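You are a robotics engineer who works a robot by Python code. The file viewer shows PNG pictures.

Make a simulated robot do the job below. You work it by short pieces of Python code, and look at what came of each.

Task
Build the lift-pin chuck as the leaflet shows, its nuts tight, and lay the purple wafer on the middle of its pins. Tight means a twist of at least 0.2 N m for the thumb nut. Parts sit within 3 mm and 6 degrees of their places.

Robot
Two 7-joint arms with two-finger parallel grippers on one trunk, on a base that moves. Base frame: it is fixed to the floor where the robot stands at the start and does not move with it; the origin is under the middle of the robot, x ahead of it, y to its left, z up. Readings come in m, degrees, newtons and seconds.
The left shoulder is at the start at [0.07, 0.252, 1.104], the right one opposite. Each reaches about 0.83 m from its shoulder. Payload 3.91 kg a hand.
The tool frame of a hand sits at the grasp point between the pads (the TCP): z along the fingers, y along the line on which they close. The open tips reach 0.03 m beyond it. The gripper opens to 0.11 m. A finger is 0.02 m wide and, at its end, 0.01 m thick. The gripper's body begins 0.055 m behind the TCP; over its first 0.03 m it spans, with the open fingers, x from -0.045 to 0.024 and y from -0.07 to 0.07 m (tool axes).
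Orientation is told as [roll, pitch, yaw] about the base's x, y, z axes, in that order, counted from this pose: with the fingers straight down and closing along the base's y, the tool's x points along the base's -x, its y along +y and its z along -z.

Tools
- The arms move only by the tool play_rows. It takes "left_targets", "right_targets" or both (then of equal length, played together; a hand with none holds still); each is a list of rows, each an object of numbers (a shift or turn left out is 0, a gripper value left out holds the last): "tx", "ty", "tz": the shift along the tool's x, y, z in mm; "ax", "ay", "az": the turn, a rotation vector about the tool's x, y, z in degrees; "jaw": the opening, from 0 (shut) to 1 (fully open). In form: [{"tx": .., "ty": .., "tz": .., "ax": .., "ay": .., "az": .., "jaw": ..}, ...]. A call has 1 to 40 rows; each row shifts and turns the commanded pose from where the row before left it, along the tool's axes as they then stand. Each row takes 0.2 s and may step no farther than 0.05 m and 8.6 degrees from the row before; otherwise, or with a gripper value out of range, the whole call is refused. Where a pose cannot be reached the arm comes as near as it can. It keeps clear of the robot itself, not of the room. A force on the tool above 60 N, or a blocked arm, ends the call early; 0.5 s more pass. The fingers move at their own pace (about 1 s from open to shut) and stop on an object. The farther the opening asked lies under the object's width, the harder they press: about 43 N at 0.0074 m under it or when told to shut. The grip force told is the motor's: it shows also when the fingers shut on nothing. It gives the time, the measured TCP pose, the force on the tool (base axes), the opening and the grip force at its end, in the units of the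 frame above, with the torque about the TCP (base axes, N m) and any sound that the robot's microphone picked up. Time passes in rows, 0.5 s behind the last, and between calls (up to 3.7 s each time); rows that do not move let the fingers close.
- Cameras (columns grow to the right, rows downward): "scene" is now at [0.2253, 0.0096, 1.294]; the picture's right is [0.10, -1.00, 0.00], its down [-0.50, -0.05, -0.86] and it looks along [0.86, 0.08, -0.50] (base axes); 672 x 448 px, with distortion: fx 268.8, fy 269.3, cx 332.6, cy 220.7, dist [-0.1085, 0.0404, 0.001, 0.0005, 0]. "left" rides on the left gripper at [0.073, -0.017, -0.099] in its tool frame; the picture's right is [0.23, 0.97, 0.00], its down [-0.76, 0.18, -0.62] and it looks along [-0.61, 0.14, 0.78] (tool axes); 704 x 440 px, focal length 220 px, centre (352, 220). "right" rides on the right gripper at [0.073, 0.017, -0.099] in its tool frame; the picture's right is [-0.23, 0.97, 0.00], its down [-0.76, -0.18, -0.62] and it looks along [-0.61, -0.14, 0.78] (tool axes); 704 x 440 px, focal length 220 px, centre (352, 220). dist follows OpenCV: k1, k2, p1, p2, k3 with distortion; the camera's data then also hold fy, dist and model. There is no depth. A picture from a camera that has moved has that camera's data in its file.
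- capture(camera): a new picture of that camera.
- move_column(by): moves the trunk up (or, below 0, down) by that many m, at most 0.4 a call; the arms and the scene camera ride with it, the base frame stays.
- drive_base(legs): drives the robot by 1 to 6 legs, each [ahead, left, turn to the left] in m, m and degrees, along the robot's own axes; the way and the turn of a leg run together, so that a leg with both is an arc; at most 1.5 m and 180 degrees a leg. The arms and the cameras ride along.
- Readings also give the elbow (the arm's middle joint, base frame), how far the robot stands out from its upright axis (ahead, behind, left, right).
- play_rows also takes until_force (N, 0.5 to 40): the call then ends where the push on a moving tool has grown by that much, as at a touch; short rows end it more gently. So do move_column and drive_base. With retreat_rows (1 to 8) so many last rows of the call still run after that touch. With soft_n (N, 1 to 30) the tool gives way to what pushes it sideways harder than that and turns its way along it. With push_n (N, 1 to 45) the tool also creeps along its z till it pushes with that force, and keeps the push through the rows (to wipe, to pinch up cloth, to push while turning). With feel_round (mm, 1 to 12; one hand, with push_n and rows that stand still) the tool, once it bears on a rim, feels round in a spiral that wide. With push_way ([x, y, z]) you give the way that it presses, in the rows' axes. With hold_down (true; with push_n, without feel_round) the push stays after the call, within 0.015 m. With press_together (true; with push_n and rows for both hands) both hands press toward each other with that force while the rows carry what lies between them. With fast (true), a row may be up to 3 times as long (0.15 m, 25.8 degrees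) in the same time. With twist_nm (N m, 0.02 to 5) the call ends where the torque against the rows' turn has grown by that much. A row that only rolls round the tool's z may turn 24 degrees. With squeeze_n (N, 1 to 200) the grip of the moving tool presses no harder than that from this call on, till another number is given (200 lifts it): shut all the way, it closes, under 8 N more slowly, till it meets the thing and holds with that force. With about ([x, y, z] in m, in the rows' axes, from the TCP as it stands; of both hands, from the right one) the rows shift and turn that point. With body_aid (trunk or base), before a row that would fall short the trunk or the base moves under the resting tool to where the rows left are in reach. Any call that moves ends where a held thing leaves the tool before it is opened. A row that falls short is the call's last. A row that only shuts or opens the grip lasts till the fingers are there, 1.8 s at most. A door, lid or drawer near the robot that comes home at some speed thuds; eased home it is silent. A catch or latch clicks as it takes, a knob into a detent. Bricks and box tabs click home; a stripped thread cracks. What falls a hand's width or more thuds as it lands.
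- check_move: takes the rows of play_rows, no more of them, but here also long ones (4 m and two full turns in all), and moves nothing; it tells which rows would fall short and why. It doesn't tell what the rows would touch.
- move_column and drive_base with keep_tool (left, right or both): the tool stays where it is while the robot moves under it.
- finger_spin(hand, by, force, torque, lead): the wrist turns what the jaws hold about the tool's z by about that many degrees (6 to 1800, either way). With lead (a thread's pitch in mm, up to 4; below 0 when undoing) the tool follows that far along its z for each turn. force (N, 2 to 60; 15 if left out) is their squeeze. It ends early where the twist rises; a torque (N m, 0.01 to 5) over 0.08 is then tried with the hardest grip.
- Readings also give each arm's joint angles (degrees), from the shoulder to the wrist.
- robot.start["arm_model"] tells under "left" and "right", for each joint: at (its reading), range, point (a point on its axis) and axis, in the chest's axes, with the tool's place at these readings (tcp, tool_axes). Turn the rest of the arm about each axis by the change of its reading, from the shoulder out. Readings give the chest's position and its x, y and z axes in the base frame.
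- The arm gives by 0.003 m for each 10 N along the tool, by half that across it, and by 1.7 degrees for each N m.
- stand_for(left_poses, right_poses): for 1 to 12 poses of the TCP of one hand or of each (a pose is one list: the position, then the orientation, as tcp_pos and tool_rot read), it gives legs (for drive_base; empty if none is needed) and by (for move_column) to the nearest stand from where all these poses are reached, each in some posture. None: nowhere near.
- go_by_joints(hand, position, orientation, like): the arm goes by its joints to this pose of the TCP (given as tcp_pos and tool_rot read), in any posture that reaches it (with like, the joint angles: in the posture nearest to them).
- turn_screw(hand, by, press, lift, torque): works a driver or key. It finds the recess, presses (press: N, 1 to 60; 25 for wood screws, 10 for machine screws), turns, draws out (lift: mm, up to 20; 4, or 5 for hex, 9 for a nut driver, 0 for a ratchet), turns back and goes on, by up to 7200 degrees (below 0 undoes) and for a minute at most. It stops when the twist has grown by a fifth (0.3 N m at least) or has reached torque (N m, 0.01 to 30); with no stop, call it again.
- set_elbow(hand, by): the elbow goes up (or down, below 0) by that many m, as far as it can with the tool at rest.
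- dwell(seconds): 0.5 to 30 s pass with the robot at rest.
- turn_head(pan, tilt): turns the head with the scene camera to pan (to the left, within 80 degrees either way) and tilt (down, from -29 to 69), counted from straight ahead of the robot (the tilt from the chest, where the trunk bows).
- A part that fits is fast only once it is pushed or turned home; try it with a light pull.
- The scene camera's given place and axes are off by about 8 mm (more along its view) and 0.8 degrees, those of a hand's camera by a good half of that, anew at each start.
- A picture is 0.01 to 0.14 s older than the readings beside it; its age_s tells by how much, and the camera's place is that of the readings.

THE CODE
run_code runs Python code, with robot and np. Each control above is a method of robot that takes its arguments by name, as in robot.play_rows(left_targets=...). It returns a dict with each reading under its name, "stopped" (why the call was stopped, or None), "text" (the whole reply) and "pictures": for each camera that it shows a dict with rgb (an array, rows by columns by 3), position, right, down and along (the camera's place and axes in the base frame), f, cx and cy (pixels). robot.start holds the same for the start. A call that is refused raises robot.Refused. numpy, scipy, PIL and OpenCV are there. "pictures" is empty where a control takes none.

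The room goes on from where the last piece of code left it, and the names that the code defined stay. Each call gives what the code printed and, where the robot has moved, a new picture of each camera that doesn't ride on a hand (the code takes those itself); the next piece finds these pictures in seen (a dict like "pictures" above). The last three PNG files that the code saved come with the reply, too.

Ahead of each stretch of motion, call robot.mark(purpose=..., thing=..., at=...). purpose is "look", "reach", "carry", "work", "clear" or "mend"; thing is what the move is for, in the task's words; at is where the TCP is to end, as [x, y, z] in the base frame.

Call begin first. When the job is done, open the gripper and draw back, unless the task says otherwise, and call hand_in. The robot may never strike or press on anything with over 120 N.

Request:
begin()

```text
The code runs in /workdir/runs/start0.
t: 0.0
left_tcp_pos: [0.5032, 0.14, 1.1305]
left_tool_rot: [0.0, -0.1, 0.1]
left_wrist_force: [0.1, 0.1, -0.5]
left_moment: [-0.02, 0.03, 0.0]
left_gripper_width: 0.11
left_grip_force: 0.0
left_joint angles: [132.8, 27.8, -70.6, 89.5, -77.3, 115.2, -113.4]
left_elbow: [0.3698, 0.384, 1.1846]
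right_tcp_pos: [0.358, -0.243, 1.2339]
right_tool_rot: [-0.1, 0.0, 0.0]
right_wrist_force: [0.4, 0.0, -0.6]
right_moment: [0.01, -0.01, -0.04]
right_gripper_width: 0.1099
right_grip_force: 0.1
right_joint angles: [19.4, 139.9, 46.9, 106.8, -34.4, 96.4, -133.5]
right_elbow: [0.1362, -0.4471, 1.3645]
trunk travel left (down, up): [-0.368, 0.146]
robot x, y, heading: [-0.0026, -0.0016, -0.0]
stands out: [0.552, 0.302, 0.458, 0.529]
chest position: [0.0531, 0.0008, 1.113]
chest axes: [[0.8703, 0.0, -0.4925], [0.0, 1.0, 0.0], [0.4925, 0.0, 0.8703]]
head pan, tilt: [5.5, 30.3]
at 0 s; pictures: scene
```

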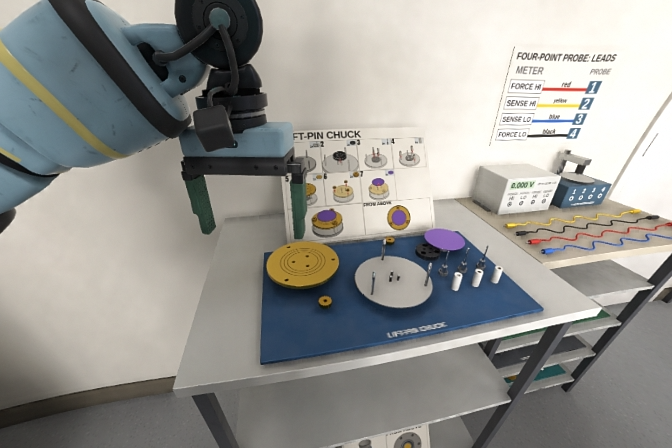

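```python
from PIL import Image
import cv2
print(robot.start.keys())
def save(p,name,scale=1,crop=None):
    im=p['rgb'] if isinstance(p,dict) else p
    if crop: 
        x0,y0,x1,y1=crop; im=im[y0:y1,x0:x1]
    im=Image.fromarray(im.astype('uint8'))
    if scale!=1: im=im.resize((int(im.width*scale),int(im.height*scale)),Image.LANCZOS)
    im.save(name)
s=robot.capture(camera='scene');print(s['text'])
l=robot.capture(camera='left');r=robot.capture(camera='right')
S0=s['pictures']['scene'];L0=l['pictures']['left'];R0=r['pictures']['right']
for p in (S0,L0,R0): print({k:v for k,v in p.items() if k!='rgb'})
save(S0,'s.png',4,(250,110,550,370));save(L0,'l.png',2);save(R0,'r.png',2)
print(robot.start['arm_model'])
```

```text
dict_keys(['stopped', 'text', 't', 'left_tcp_pos', 'left_tool_rot', 'left_wrist_force', 'left_moment', 'left_gripper_width', 'left_grip_force', 'left_joint angles', 'left_elbow', 'right_tcp_pos', 'right_tool_rot', 'right_wrist_force', 'right_moment', 'right_gripper_width', 'right_grip_force', 'right_joint angles', 'right_elbow', 'trunk travel left (down, up)', 'robot x, y, heading', 'stands out', 'chest position', 'chest axes', 'head pan, tilt', 'pictures', 'arm_model'])
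taken
{'position': array([0.2253, 0.0096, 1.294 ]), 'right': array([ 0.0965, -0.9953,  0.    ]), 'down': array([-0.5017, -0.0487, -0.8637]), 'along': array([ 0.8596,  0.0834, -0.504 ]), 'f': 268.8, 'cx': 332.6, 'cy': 220.7, 'fy': 269.3, 'dist': array([-0.1085,  0.0404,  0.001 ,  0.0005,  0.    ]), 'model': 'radial', 'age_s': 0.085}
{'position': array([0.4293, 0.1229, 1.2288]), 'right': array([-2.274e-01,  9.738e-01, -4.000e-04]), 'down': array([0.7618, 0.1781, 0.6229]), 'along': array([ 0.6067,  0.1413, -0.7823]), 'f': 219.6, 'cx': 352.0, 'cy': 220.0, 'age_s': 0.08}
{'position': array([ 0.2851, -0.2243,  1.3298]), 'right': array([ 0.2277,  0.9737, -0.0017]), 'down': array([ 0.7623, -0.1771,  0.6225]), 'along': array([ 0.6058, -0.143 , -0.7826]), 'f': 219.6, 'cx': 352.0, 'cy': 220.0, 'age_s': 0.096}
{'left': {'at': [132.78, 27.75, -70.61, 89.52, -77.31, 115.16, -113.35], 'range': [[-66.0, 170.0], [-23.0, 147.0], [-147.0, 147.0], [2.0, 144.0], [-164.0, 164.0], [-115.0, 115.0], [-172.0, 172.0]], 'point': [[0.02, 0.182, 0.0], [0.02, 0.252, 0.0], [0.0849, 0.2985, 0.06], [0.2391, 0.3819, 0.2163], [0.2686, 0.3144, 0.2879], [0.29, 0.1408, 0.4022], [0.3171, 0.1408, 0.3544]], 'axis': [[0.0, -1.0, 0.0], [-0.6792, 0.0, 0.734], [-0.6496, -0.4656, -0.601], [0.7541, -0.2937, -0.5874], [-0.1024, 0.8309, -0.5469], [0.7985, 0.3965, 0.4529], [-0.4934, 0.0001, 0.8698]], 'slides': [False, False, False, False, False, False, False], 'tcp': [0.3837, 0.1408, 0.2369], 'tool_axes': [[-0.8698, -0.0001, -0.4934], [-0.0001, 1.0, -0.0001], [0.4934, -0.0001, -0.8698]]}, 'right': {'at': [19.41, 139.93, 46.95, 106.76, -34.37, 96.4, -133.48], 'range': [[-66.0, 170.0], [-23.0, 147.0], [-147.0, 147.0], [2.0, 144.0], [-164.0, 164.0], [-115.0, 115.0], [-172.0, 172.0]], 'point': [[0.02, -0.182, 0.0], [0.02, -0.252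, 0.0], [-0.0054, -0.3163, 0.0721], [-0.05, -0.4495, 0.2603], [0.0, -0.3922, 0.3295], [0.1129, -0.2416, 0.4202], [0.14, -0.2416, 0.3723]], 'axis': [[0.0, -1.0, 0.0], [-0.9432, 0.0, -0.3322], [-0.2543, -0.6437, 0.7218], [-0.8352, 0.5224, 0.1717], [0.5402, 0.721, 0.4339], [-0.6313, 0.6882, -0.3576], [0.4928, -0.0002, -0.8702]], 'slides': [False, False, False, False, False, False, False], 'tcp': [0.2065, -0.2416, 0.2548], 'tool_axes': [[-0.8702, 0.0001, -0.4928], [0.0002, 1.0, -0.0001], [0.4928, -0.0002, -0.8702]]}}
at 0 s; pictures: s.png, l.png, r.png
```

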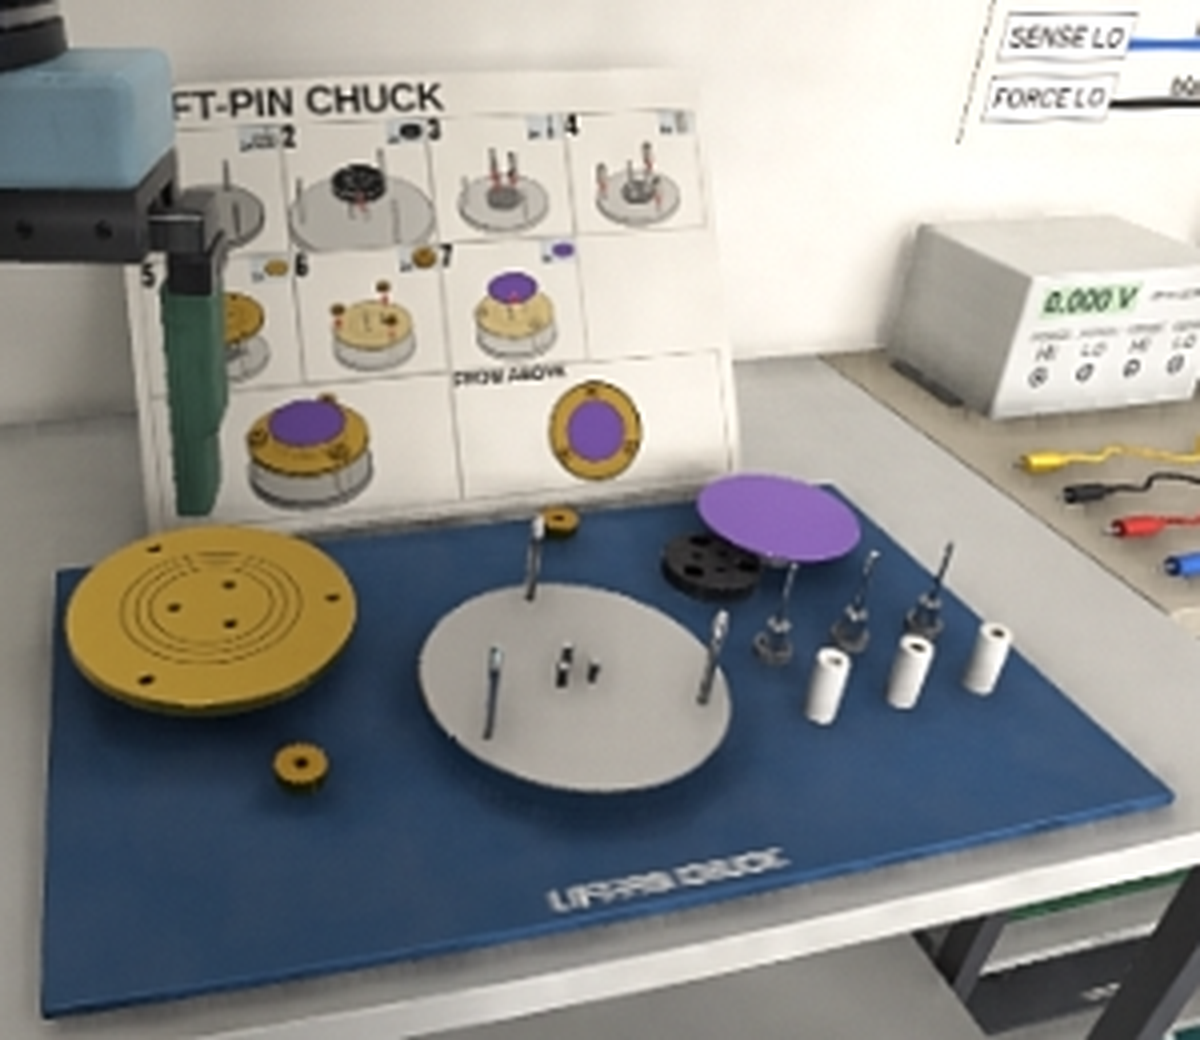

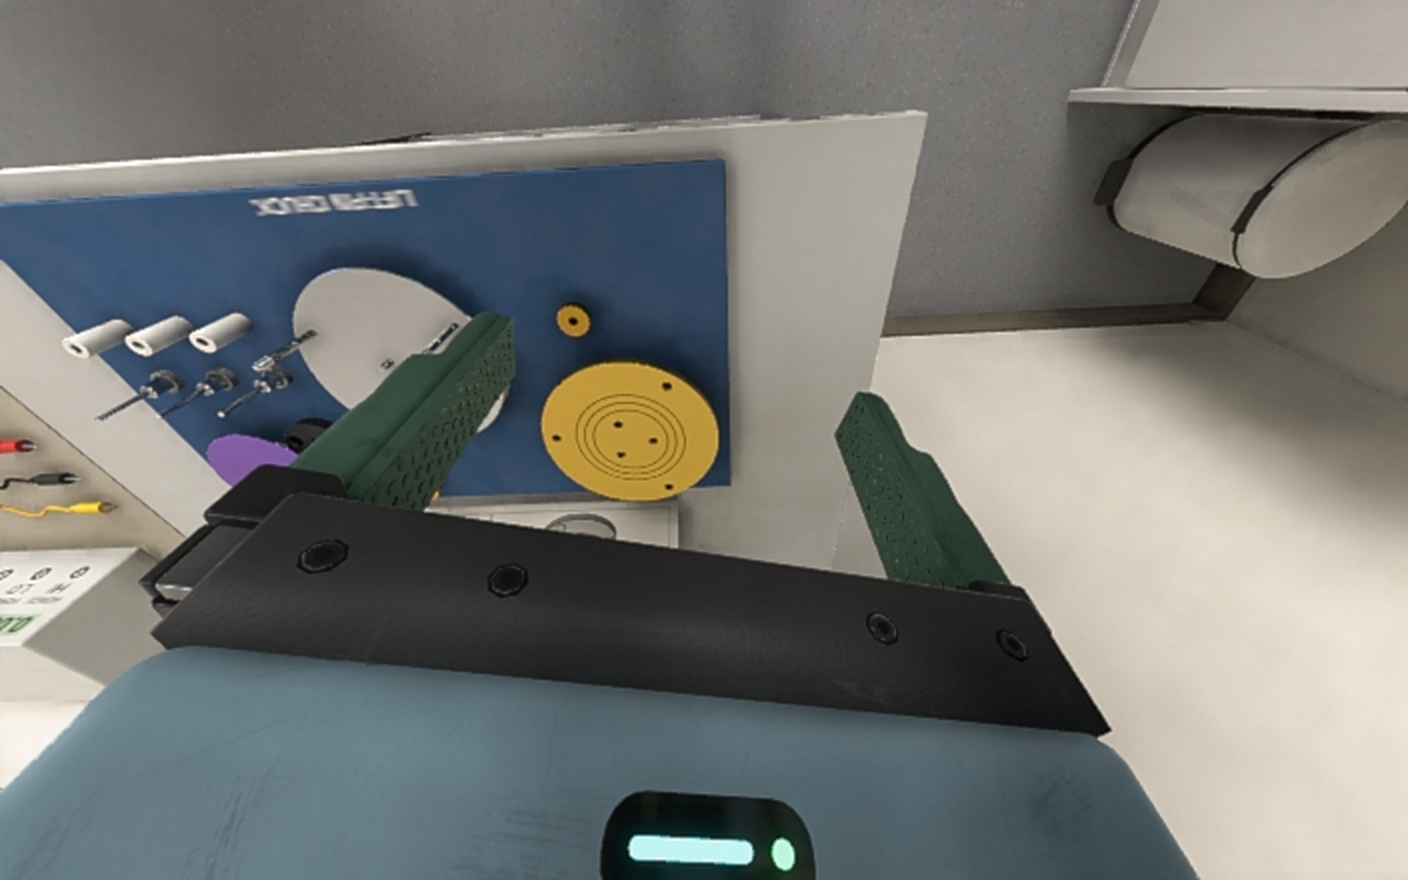

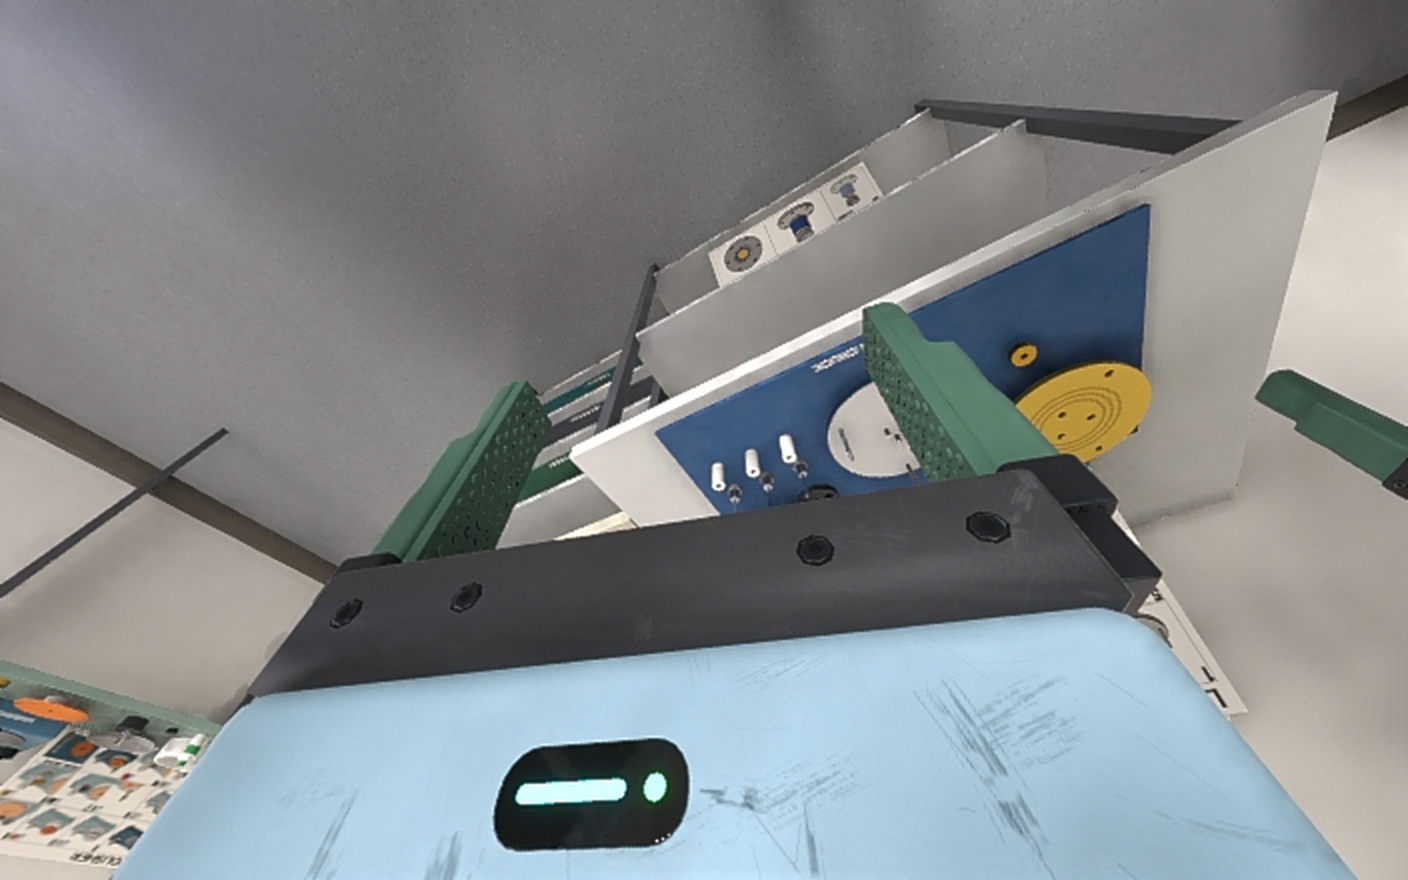

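```python
from scipy.spatial.transform import Rotation as Rot
from scipy.optimize import least_squares
np.set_printoptions(precision=4,suppress=True,linewidth=150)
def ray(p,u,v):
    if 'dist' in p:
        K=np.array([[p['f'],0,p['cx']],[0,p['fy'],p['cy']],[0,0,1]])
        x,y=cv2.undistortPointsIter(np.array([[[u,v]]],float),K,np.array(p['dist']),None,None,(cv2.TERM_CRITERIA_COUNT|cv2.TERM_CRITERIA_EPS,50,1e-9))[0,0]
    else:
        x=(u-p['cx'])/p['f'];y=(v-p['cy'])/p['f']
    d=x*p['right']+y*p['down']+p['along']
    return np.array(p['position']),d/np.linalg.norm(d)
def proj(p,X):
    X=np.atleast_2d(X)-p['position']
    z=X@p['along'];x=X@p['right']/z;y=X@p['down']/z
    if 'dist' in p:
        k1,k2,p1,p2,k3=p['dist'];r2=x*x+y*y;f=1+k1*r2+k2*r2*r2+k3*r2**3
        x,y=x*f+2*p1*x*y+p2*(r2+2*x*x),y*f+p1*(r2+2*y*y)+2*p2*x*y
    return np.stack([p['cx']+p['f']*x,p['cy']+p.get('fy',p['f'])*y],1)
def onz(p,u,v,z):
    o,d=ray(p,u,v);return o+d*(z-o[2])/d[2]
def tri(*obs):
    A=np.zeros((3,3));b=np.zeros(3);rs=[]
    for p,u,v in obs:
        o,d=ray(p,u,v);M=np.eye(3)-np.outer(d,d);A+=M;b+=M@o;rs.append((o,M))
    X=np.linalg.solve(A,b)
    return X,np.array([np.linalg.norm(M@(X-o)) for o,M in rs])
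sc=lambda u,v:(S0,250+u/4-.375,110+v/4-.375)
lc=lambda u,v:(L0,u/2-.25,v/2-.25)
rc=lambda u,v:(R0,u/2-.25,v/2-.25)
print('nut',tri(sc(301,763),lc(573,321),rc(1023,354)))
print('mat near left',tri(sc(44,1015),lc(724,160),rc(1149,205)))
print('mat near right',tri(sc(1172,795),rc(656,432)))
print('mat far left',tri(sc(56,570),lc(730,485)))
print('hole',tri(sc(146,680),lc(667,386),rc(1109,373)))
print('hole',tri(sc(153,549),lc(669,487),rc(1099,448)))
print('hole',tri(sc(333,598),lc(557,438)))
print('sp1',tri(sc(833,660),lc(203,342),rc(789,457)))
print('sp2',tri(sc(918,646),lc(138,345),rc(754,471)))
print('sp3',tri(sc(997,632),lc(76,348),rc(719,485)))
print('pin1 top',tri(sc(793,567),lc(221,414)))
print('pin3 top',tri(sc(950,543),lc(98,418)))
print('stud top',tri(sc(722,615),lc(258,366)))
print('stud bot',tri(sc(704,700),lc(313,334)))
save(S0,'s.png',8,(280,120,440,250))
save(S0,'s2.png',8,(345,220,510,315))
```

```text
nut (array([0.5827, 0.0576, 0.9063]), array([0.0024, 0.0048, 0.0063]))
mat near left (array([0.4575, 0.146 , 0.8877]), array([0.0019, 0.0045, 0.0033]))
mat near right (array([ 0.5887, -0.3546,  0.909 ]), array([0.0034, 0.0034]))
mat far left (array([0.7292, 0.2233, 0.9035]), array([0.0041, 0.0041]))
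hole (array([0.6122, 0.1376, 0.9256]), array([0.0025, 0.0044, 0.0049]))
hole (array([0.7206, 0.1592, 0.9269]), array([0.0031, 0.0049, 0.0046]))
hole (array([0.6873, 0.0527, 0.9279]), array([0.0018, 0.0018]))
sp1 (array([ 0.6514, -0.2044,  0.9288]), array([0.0028, 0.0035, 0.0061]))
sp2 (array([ 0.6626, -0.2499,  0.9313]), array([0.0033, 0.004 , 0.0065]))
sp3 (array([ 0.6769, -0.2973,  0.9308]), array([0.0039, 0.0036, 0.0065]))
pin1 top (array([ 0.7004, -0.1919,  0.9543]), array([0.0005, 0.0005]))
pin3 top (array([ 0.727 , -0.2862,  0.9552]), array([0.0009, 0.0009]))
stud top (array([ 0.6403, -0.1386,  0.9656]), array([0.0007, 0.0007]))
stud bot (array([ 0.6439, -0.1416,  0.9081]), array([0.0002, 0.0002]))
at 0 s; pictures: s.png, s2.png
```

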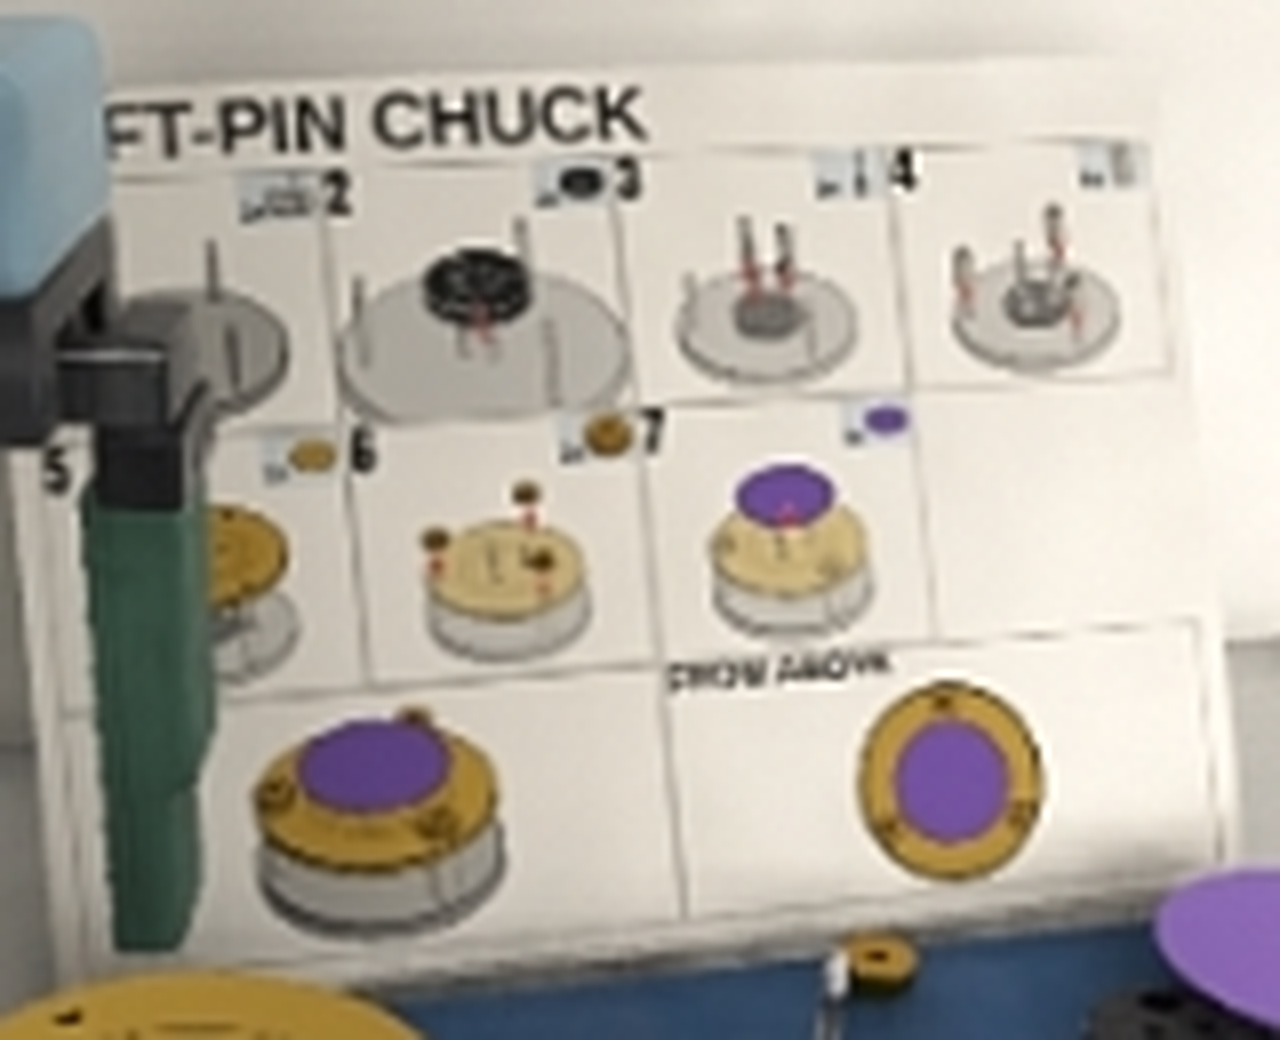

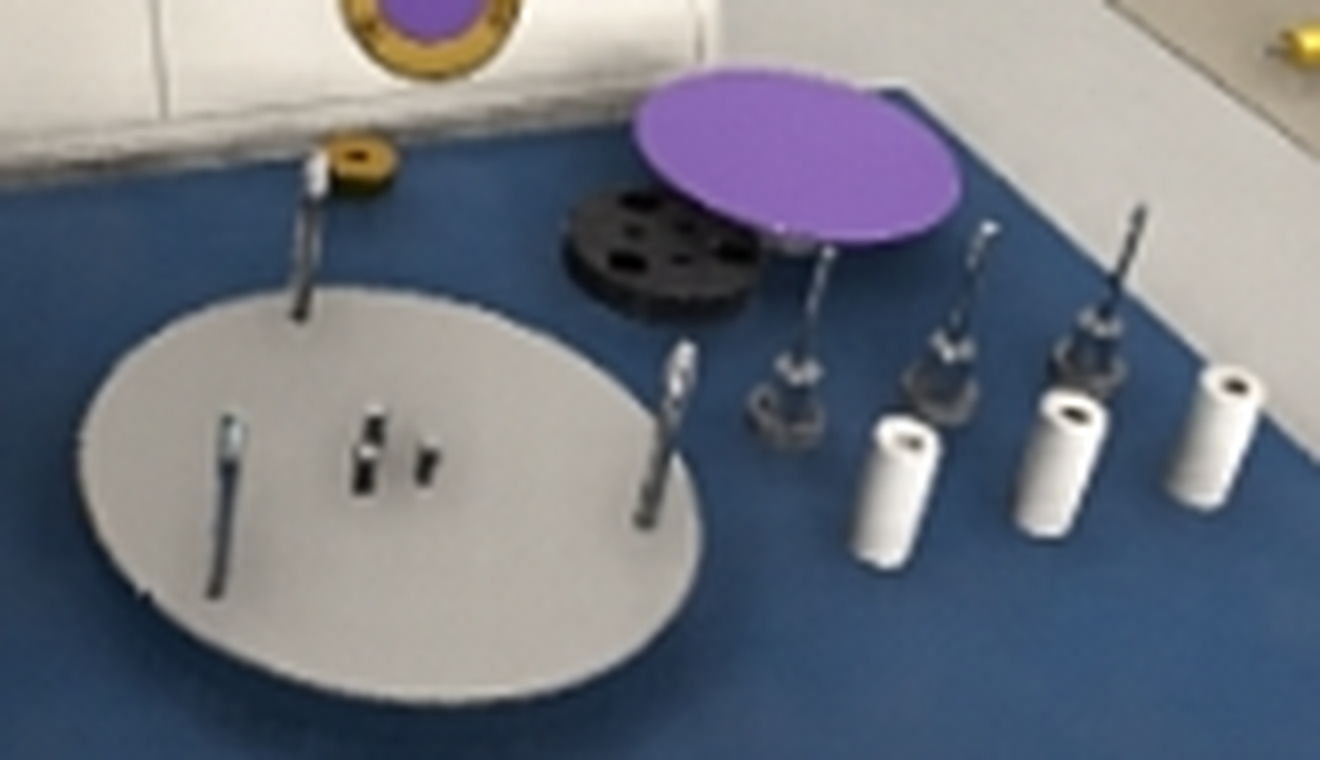

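```python
for n,(u,v,z) in dict(base=(575,686,.907),carrier=(712,560,.903),wafer=(778,518,.93),nut2=(558,518,.902),nut1=(301,763,.902),plate=(211,615,.927),m1=(44,1015,.892),m2=(1172,795,.892),m3=(56,570,.892),m4=(832,484,.892)).items():
    print(n,onz(*sc(u,v),z))
print('table corner',tri((S0,174,390),lc(925,113),rc(1336,92)),tri((S0,600,309),rc(571,450)))
print('shelf',tri((S0,510,398),rc(637,335)))
print(proj(S0,[[.5032-.024,.14+.07,1.1855],[.5032-.024,.14+.06,1.1855],[.5032-.024,.14-.06,1.1855],[.5032-.024,.14-.07,1.1855]]))
save(S0,'s.png',5,(150,0,350,250))
r=robot.stand_for(right_poses=[[.79,-.21,.95,0,0,15],[.80,-.08,.92,0,0,15],[.68,-.30,.93,0,0,15],[.655,-.075,.95,0,0,15],[.69,.03,.94,0,0,90]],left_poses=[[.58,.057,.92,0,0,15],[.65,.2,.94,0,0,-75],[.63,.01,.97,0,0,-75]])
print(r['text'])
```

```text
base [ 0.6501 -0.0761  0.907 ]
carrier [ 0.7743 -0.1726  0.903 ]
wafer [ 0.7839 -0.2101  0.93  ]
nut2 [ 0.8137 -0.081   0.902 ]
nut1 [0.5892 0.0599 0.902 ]
plate [0.6653 0.1172 0.927 ]
m1 [0.4547 0.1465 0.892 ]
m2 [ 0.6093 -0.3713  0.892 ]
m3 [0.7402 0.2322 0.892 ]
m4 [ 0.8899 -0.284   0.892 ]
table corner (array([0.4039, 0.2671, 0.8781]), array([0.0027, 0.0057, 0.0034])) (array([ 0.5949, -0.467 ,  0.9077]), array([0.0053, 0.0053]))
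shelf (array([ 0.6178, -0.4381,  0.5326]), array([0.001, 0.001]))
[[176.2752 181.9146]
 [184.265  182.1053]
 [288.9009 185.0637]
 [298.3032 185.382 ]]
legs: [[0.225, -0.075, 0.0], [0.0, 0.0, 15.0]]
by: 0.0
at 0 s; pictures: scene, s.png
```

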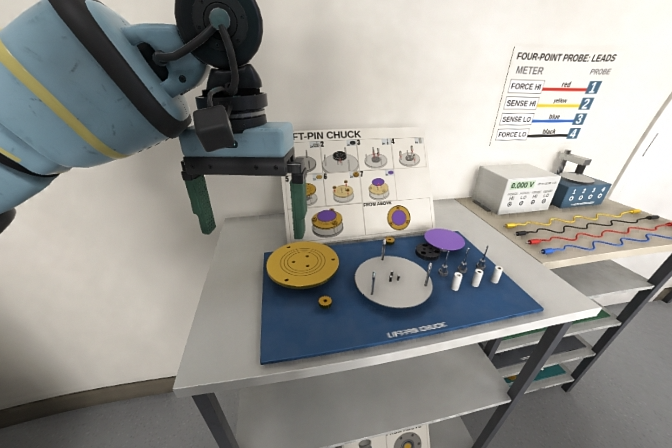

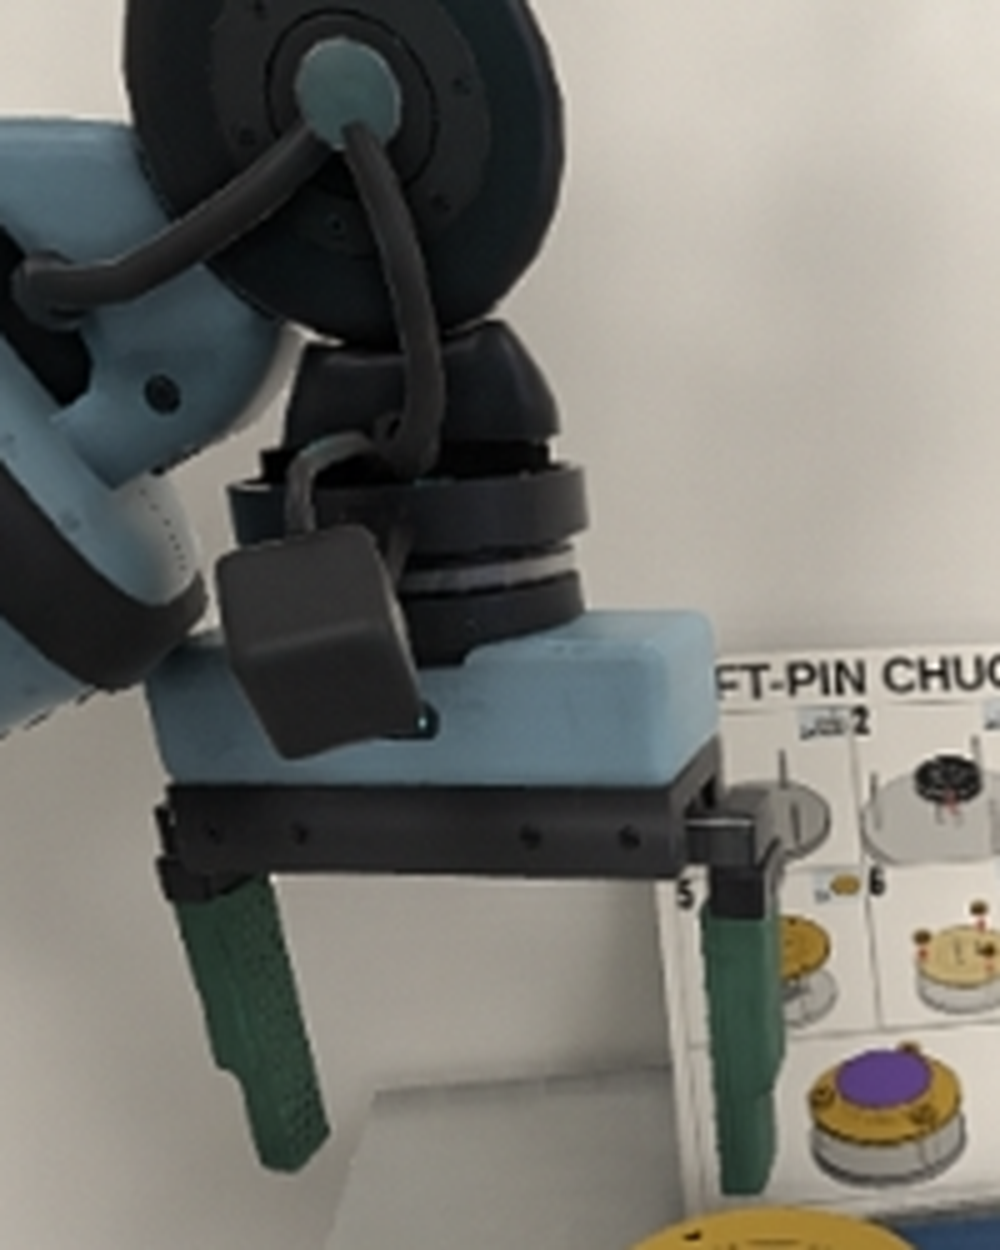

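```python
AM=robot.start['arm_model']
R00=np.diag([-1.,1,-1])
def Rrpy(rpy): return Rot.from_euler('xyz',rpy,degrees=True).as_matrix()@R00
def rpyR(R): return Rot.from_matrix(R@R00.T).as_euler('xyz',degrees=True)
def rv(a): return Rot.from_rotvec(a).as_matrix()
def fk(h,q,pts=False):
    m=AM[h];R=np.eye(3);t=np.zeros(3);P=[]
    for i in range(7):
        a=np.array(m['axis'][i]);a/=np.linalg.norm(a);p=np.array(m['point'][i]);P.append(R@p+t)
        Ri=cv2.Rodrigues(a*np.radians(q[i]-m['at'][i]))[0]
        t=t+R@(p-Ri@p);R=R@Ri
    if pts: return np.array(P)
    return R@np.array(m['tcp'])+t,R@np.array(m['tool_axes']).T
C0=np.array(robot.start['chest position']);CA0=np.array(robot.start['chest axes']).T
def chest(x,y,hd):
    Rz=rv([0,0,np.radians(hd)]);return Rz@(C0+[.0026,.0016,0])+[x,y,0],Rz@CA0
def ik(h,pos,R,ch,q0,w=0.002):
    c,A=ch;p=A.T@(np.array(pos)-c);Rt=A.T@R
    rg=np.array(AM[h]['range']);mid=rg.mean(1);half=(rg[:,1]-rg[:,0])/2
    def f(q):
        a,B=fk(h,q);E=Rt@B.T
        return np.r_[(a-p),0.2*cv2.Rodrigues(E)[0].ravel(),w*((q-mid)/half)**3]
    s=least_squares(f,np.clip(q0,rg[:,0]+1,rg[:,1]-1),bounds=(rg[:,0],rg[:,1]),max_nfev=60,x_scale=50)
    return s.x,np.linalg.norm(s.fun[:6])
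hd=16;u=np.array([np.cos(np.radians(hd)),np.sin(np.radians(hd))]);v=np.array([-u[1],u[0]])
T=dict(wafer=('right',[.784,-.21,.95]),nut2=('right',[.8137,-.081,.925]),nut2l=('left',[.8137,-.081,.925]),nut3l=('left',[.78,.12,.925]),nut2up=('right',[.8137,-.081,1.02]),carrier=('right',[.775,-.17,.925]),base=('right',[.65,-.076,1.0]),sp=('right',[.68,-.3,.94]),studL=('right',[.6,-.03,1.05]),plR=('right',[.69,.04,.95]),plL=('left',[.64,.2,.95]),plL2=('left',[.63,0,1.03]))
for a,b in ((.12,-.23),(.16,-.23),(.19,-.23)):
    xy=a*u+b*v;ch=chest(*xy,hd);print('stand',a,b,xy)
    for n,(h,p) in T.items():
        q0=[100,40,-60,70,-70,90,-100] if h=='left' else [100,40,60,70,-70,90,-100]
        best=min((ik(h,p,Rrpy([0,0,hd]),ch,q) for q in (q0,AM[h]['at'])),key=lambda z:z[1])
        print(n,best[0].round(),round(best[1],4))
```

```text
stand 0.12 -0.23 [ 0.1787 -0.188 ]
wafer [ 128.   34.  -96.   86.  -83.   89. -128.] 0.0
nut2 [ 124.    9.  -96.   56.  -83.   88. -134.] 0.0
nut2l [ 121.  -23.  -90.   14.  -89.   89. -143.] 0.0085
nut3l [ 123.   13.  -96.   51.  -84.   88. -142.] 0.0
nut2up [ 133.    7.  -96.   51.  -77.   95. -136.] 0.0
carrier [ 125.   28.  -97.   84.  -84.   86. -125.] 0.0
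base [ 135.   17.  -94.   95.  -75.   89. -102.] 0.0
sp [ 126.   55.  -93.  119.  -86.   90. -117.] 0.0
studL [140.   8. -91.  91. -69.  92. -97.] 0.0
plR [ 127.   -5.  -96.   60.  -80.   88. -115.] 0.0
plL [ 128.   44.  -95.   95.  -84.   90. -130.] 0.0
plL2 [ 138.   21.  -93.   96.  -73.   92. -105.] 0.0
stand 0.16 -0.23 [ 0.2172 -0.177 ]
wafer [ 128.   39.  -96.   97.  -83.   89. -122.] 0.0
nut2 [ 125.   15.  -97.   71.  -83.   86. -125.] 0.0
nut2l [ 123.  -12.  -94.   41.  -84.   89. -127.] 0.0
nut3l [ 125.   20.  -97.   68.  -84.   87. -132.] 0.0
nut2up [ 135.   14.  -96.   67.  -76.   93. -127.] 0.0
carrier [ 126.   33.  -97.   95.  -85.   86. -118.] 0.0
base [135.  18. -93. 104. -75.  88. -95.] 0.0
sp [ -24.  127.   52.  127.  -77.   72. -115.] 0.0
studL [141.   9. -89.  99. -69.  91. -89.] 0.0
plR [ 128.   -2.  -96.   73.  -80.   87. -106.] 0.0
plL [ 128.   49.  -94.  105.  -84.   90. -124.] 0.0
plL2 [138.  23. -92. 105. -72.  91. -98.] 0.0
stand 0.19 -0.23 [ 0.246  -0.1687]
wafer [ 128.   42.  -95.  105.  -83.   89. -117.] 0.0
nut2 [ 126.   18.  -97.   80.  -83.   86. -119.] 0.0
nut2l [ 124.   -7.  -96.   55.  -83.   87. -118.] 0.0
nut3l [ 125.   24.  -97.   78.  -84.   86. -126.] 0.0
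nut2up [ 135.   17.  -96.   77.  -75.   92. -121.] 0.0
carrier [ 126.   35.  -97.  103.  -85.   86. -113.] 0.0
base [136.  19. -92. 110. -74.  88. -90.] 0.0
sp [ -21.  125.   50.  133.  -78.   71. -111.] 0.0
studL [141.   9. -87. 104. -68.  90. -84.] 0.0
plR [ 129.   -0.  -96.   81.  -79.   86. -100.] 0.0
plL [ 127.   52.  -93.  112.  -84.   91. -120.] 0.0
plL2 [139.  24. -90. 111. -71.  91. -93.] 0.0
at 0 s; pictures: none, as the robot has not moved
```

```python
xy=.125*u-.215*v;th=np.radians(16)
V=np.array([[np.sin(th),-(1-np.cos(th))],[1-np.cos(th),np.sin(th)]])/th
leg=np.linalg.solve(V,xy);print(xy,leg)
robot.mark(purpose='reach',thing='lift-pin chuck parts',at=[0.59,-0.307,1.234])
r=robot.drive_base(legs=[[float(leg[0]),float(leg[1]),16.0]]);print(r['text'])
S1a=robot.capture(camera='scene')['pictures']['scene']
robot.mark(purpose='look',thing='leaflet and parts',at=list(r['right_tcp_pos']))
r=robot.turn_head(pan=0,tilt=45);ST=r;print(r['text'])
cap=lambda c:robot.capture(camera=c)['pictures'][c]
S1=cap('scene');L1=cap('left');R1=cap('right');ST1=r
save(S1,'s.png',3,(130,30,540,380));save(L1,'l.png',2);save(R1,'r.png',2)
```

```text
[ 0.1794 -0.1722] [ 0.1542 -0.1961]
t: 2.6
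left_tcp_pos: [0.6222, 0.1096, 1.1294]
left_tool_rot: [0.0, 0.0, 16.1]
left_wrist_force: [-0.6, 0.0, 0.4]
left_moment: [0.01, 0.04, 0.0]
left_gripper_width: 0.11
left_grip_force: 0.0
left_joint angles: [132.8, 27.8, -70.6, 89.5, -77.3, 115.2, -113.4]
left_elbow: [0.4255, 0.3055, 1.1821]
right_tcp_pos: [0.5884, -0.2979, 1.2326]
right_tool_rot: [0.0, -0.1, 16.0]
right_wrist_force: [0.0, 0.2, 0.3]
right_moment: [-0.01, 0.01, -0.01]
right_gripper_width: 0.1099
right_grip_force: 0.1
right_joint angles: [19.4, 139.9, 46.9, 106.8, -34.4, 96.4, -133.5]
right_elbow: [0.4321, -0.555, 1.364]
trunk travel left (down, up): [-0.368, 0.146]
robot x, y, heading: [0.1768, -0.1614, 16.3]
stands out: [0.552, 0.301, 0.457, 0.53]
chest position: [0.2282, -0.1499, 1.1133]
chest axes: [[0.836, 0.2413, -0.4928], [-0.2772, 0.9608, 0.0002], [0.4735, 0.1365, 0.8701]]
head pan, tilt: [5.5, 30.3]
t: 3.8
left_tcp_pos: [0.6219, 0.1096, 1.1296]
left_tool_rot: [0.0, -0.1, 16.1]
left_wrist_force: [-0.9, -0.3, 0.2]
left_moment: [0.0, 0.02, 0.0]
left_gripper_width: 0.11
left_grip_force: 0.1
left_joint angles: [132.8, 27.8, -70.6, 89.5, -77.3, 115.2, -113.4]
left_elbow: [0.4255, 0.3055, 1.1821]
right_tcp_pos: [0.5881, -0.2979, 1.2328]
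right_tool_rot: [0.0, -0.1, 16.0]
right_wrist_force: [-0.6, 0.6, 0.6]
right_moment: [0.0, -0.01, 0.02]
right_gripper_width: 0.1099
right_grip_force: 0.1
right_joint angles: [19.4, 139.9, 46.9, 106.8, -34.4, 96.4, -133.5]
right_elbow: [0.4321, -0.555, 1.364]
trunk travel left (down, up): [-0.368, 0.146]
robot x, y, heading: [0.177, -0.1615, 16.3]
stands out: [0.552, 0.302, 0.458, 0.529]
chest position: [0.228, -0.15, 1.1133]
chest axes: [[0.8362, 0.2414, -0.4925], [-0.2773, 0.9608, 0.0], [0.4732, 0.1366, 0.8703]]
head pan, tilt: [0.0, 45.0]
at 4 s; pictures: scene, s.png, l.png, r.png
```

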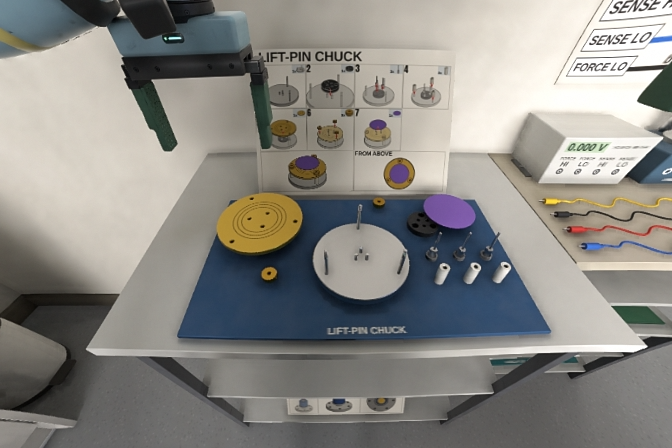

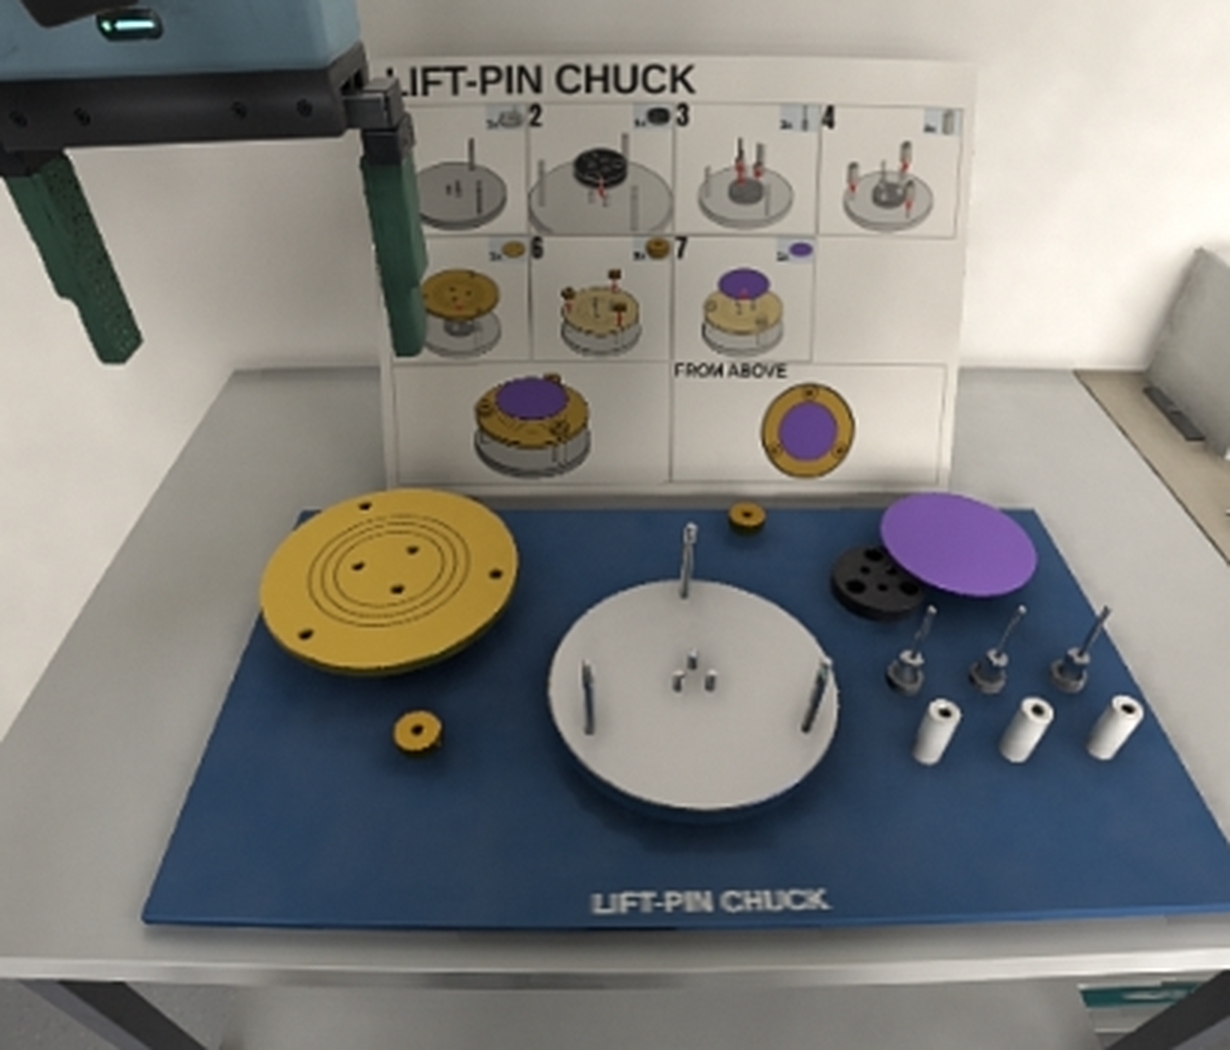

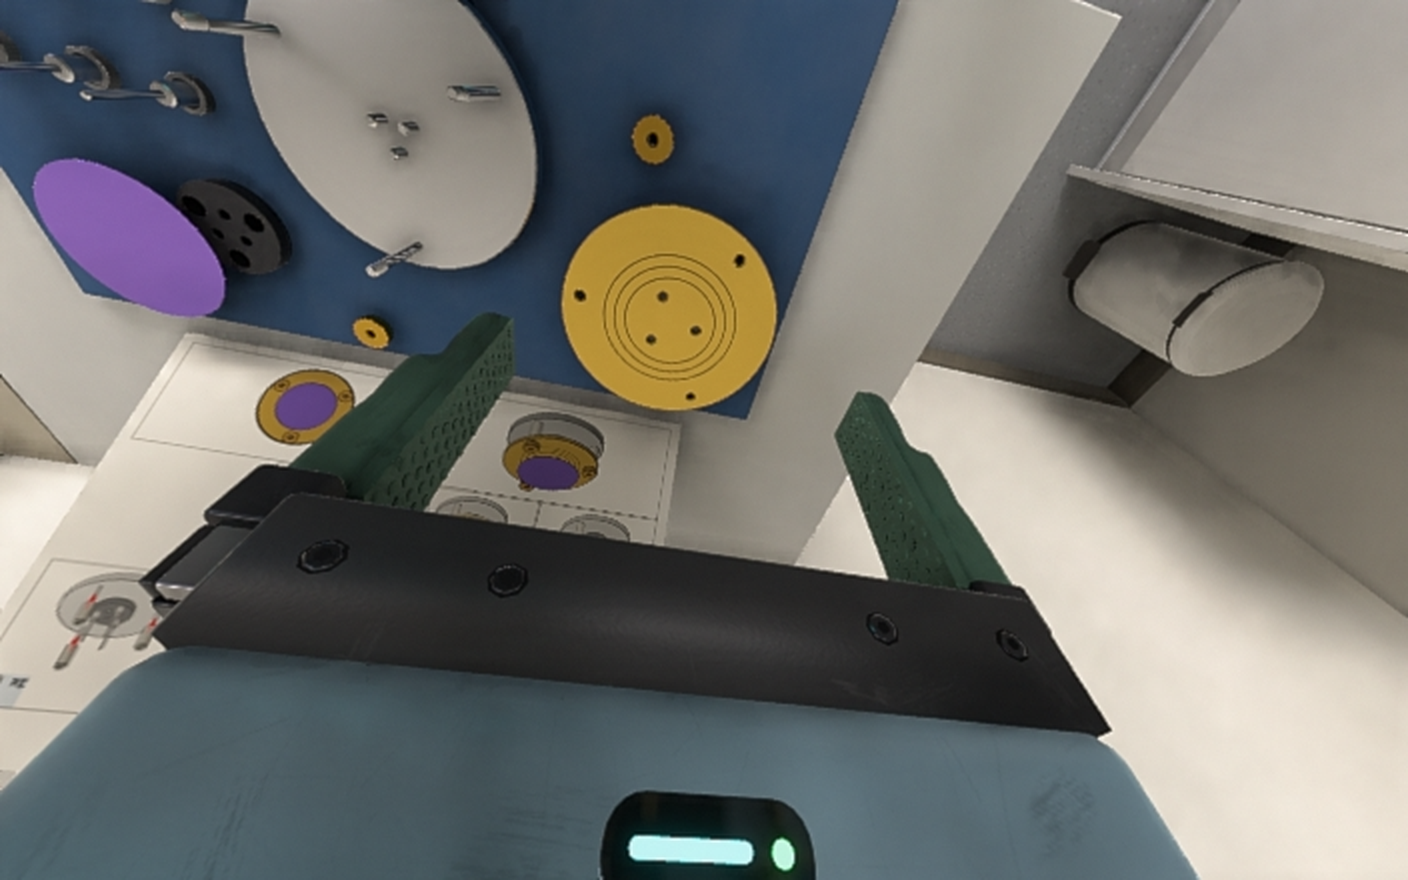

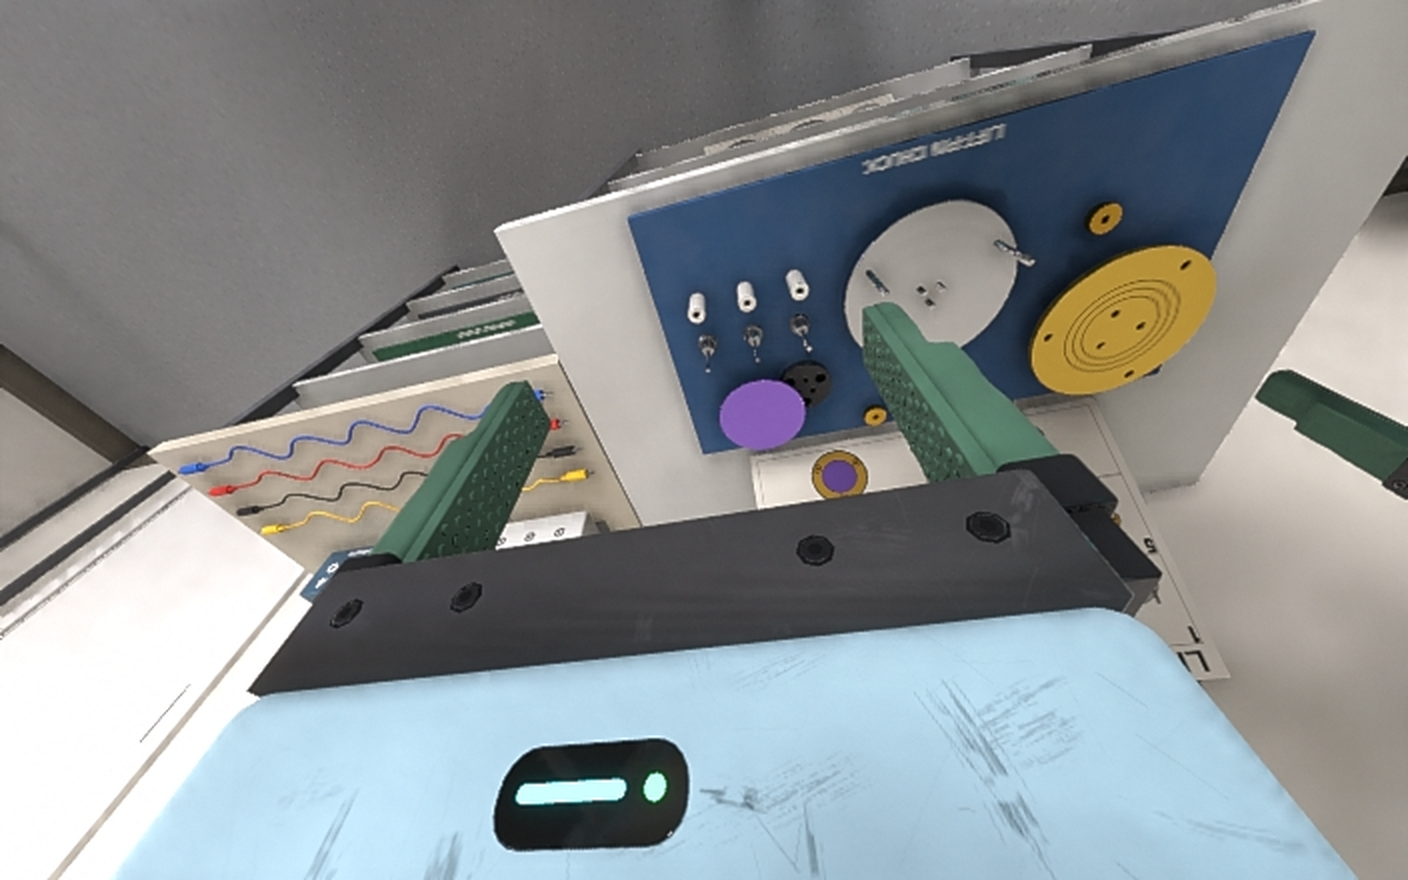

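```python
c=robot.capture(camera='right');print({k:v for k,v in c.items() if k!='pictures'})
for p in (S1a,S1,L1,R1,c['pictures']['right']): print({k:v for k,v in p.items() if k!='rgb'})
print(np.abs(c['pictures']['right']['rgb'].astype(float)-R1['rgb']).mean())
def capn(cam,n=6):
    ps=[cap(cam) for i in range(n)]
    p=dict(ps[-1]);p['rgb']=np.mean([q['rgb'].astype(np.float32) for q in ps],0);p['cam']=cam
    for k in ('position','right','down','along'): p[k]=np.mean([q[k] for q in ps],0)
    p['sd']=np.std([q['position'] for q in ps],0)
    return p
import time;t0=time.time()
S1=capn('scene'); L1=capn('left'); R1=capn('right'); print(time.time()-t0, S1['sd'], L1['sd'], R1['sd'])
save(S1,'s.png',7,(255,45,455,195));save(S1,'s2.png',7,(305,185,520,305));save(S1a,'s3.png',4,(230,230,570,420))
```

```text
{'stopped': None, 'text': 'taken', 'taken': ''}
{'position': array([ 0.3907, -0.0935,  1.2939]), 'right': array([ 0.3686, -0.9296, -0.0002]), 'down': array([-0.469 , -0.1858, -0.8635]), 'along': array([ 0.8026,  0.3184, -0.5044]), 'f': 268.8, 'cx': 332.6, 'cy': 220.7, 'fy': 269.3, 'dist': array([-0.1085,  0.0404,  0.001 ,  0.0005,  0.    ]), 'model': 'radial', 'age_s': 0.091}
{'position': array([ 0.3832, -0.1056,  1.2696]), 'right': array([ 0.2769, -0.9609,  0.    ]), 'down': array([-0.6799, -0.1959, -0.7067]), 'along': array([ 0.679 ,  0.1957, -0.7076]), 'f': 268.8, 'cx': 332.6, 'cy': 220.7, 'fy': 269.3, 'dist': array([-0.1085,  0.0404,  0.001 ,  0.0005,  0.    ]), 'model': 'radial', 'age_s': 0.098}
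{'position': array([0.556 , 0.0733, 1.2311]), 'right': array([-0.4889,  0.8723, -0.0006]), 'down': array([0.6814, 0.3824, 0.6242]), 'along': array([ 0.5447,  0.3048, -0.7812]), 'f': 219.6, 'cx': 352.0, 'cy': 220.0, 'age_s': 0.094}
{'position': array([ 0.512 , -0.3022,  1.3308]), 'right': array([-0.0511,  0.9987,  0.0001]), 'down': array([0.7805, 0.0399, 0.624 ]), 'along': array([ 0.6232,  0.032 , -0.7814]), 'f': 219.6, 'cx': 352.0, 'cy': 220.0, 'age_s': 0.109}
{'position': array([ 0.512 , -0.3022,  1.3308]), 'right': array([-0.0511,  0.9987,  0.0001]), 'down': array([0.7805, 0.0399, 0.624 ]), 'along': array([ 0.6232,  0.032 , -0.7814]), 'f': 219.6, 'cx': 352.0, 'cy': 220.0, 'age_s': 0.109}
2.9123740960743802
5.148551940917969 [0. 0. 0.] [0. 0. 0.] [0. 0. 0.]
at 4 s; pictures: s.png, s2.png, s3.png
```

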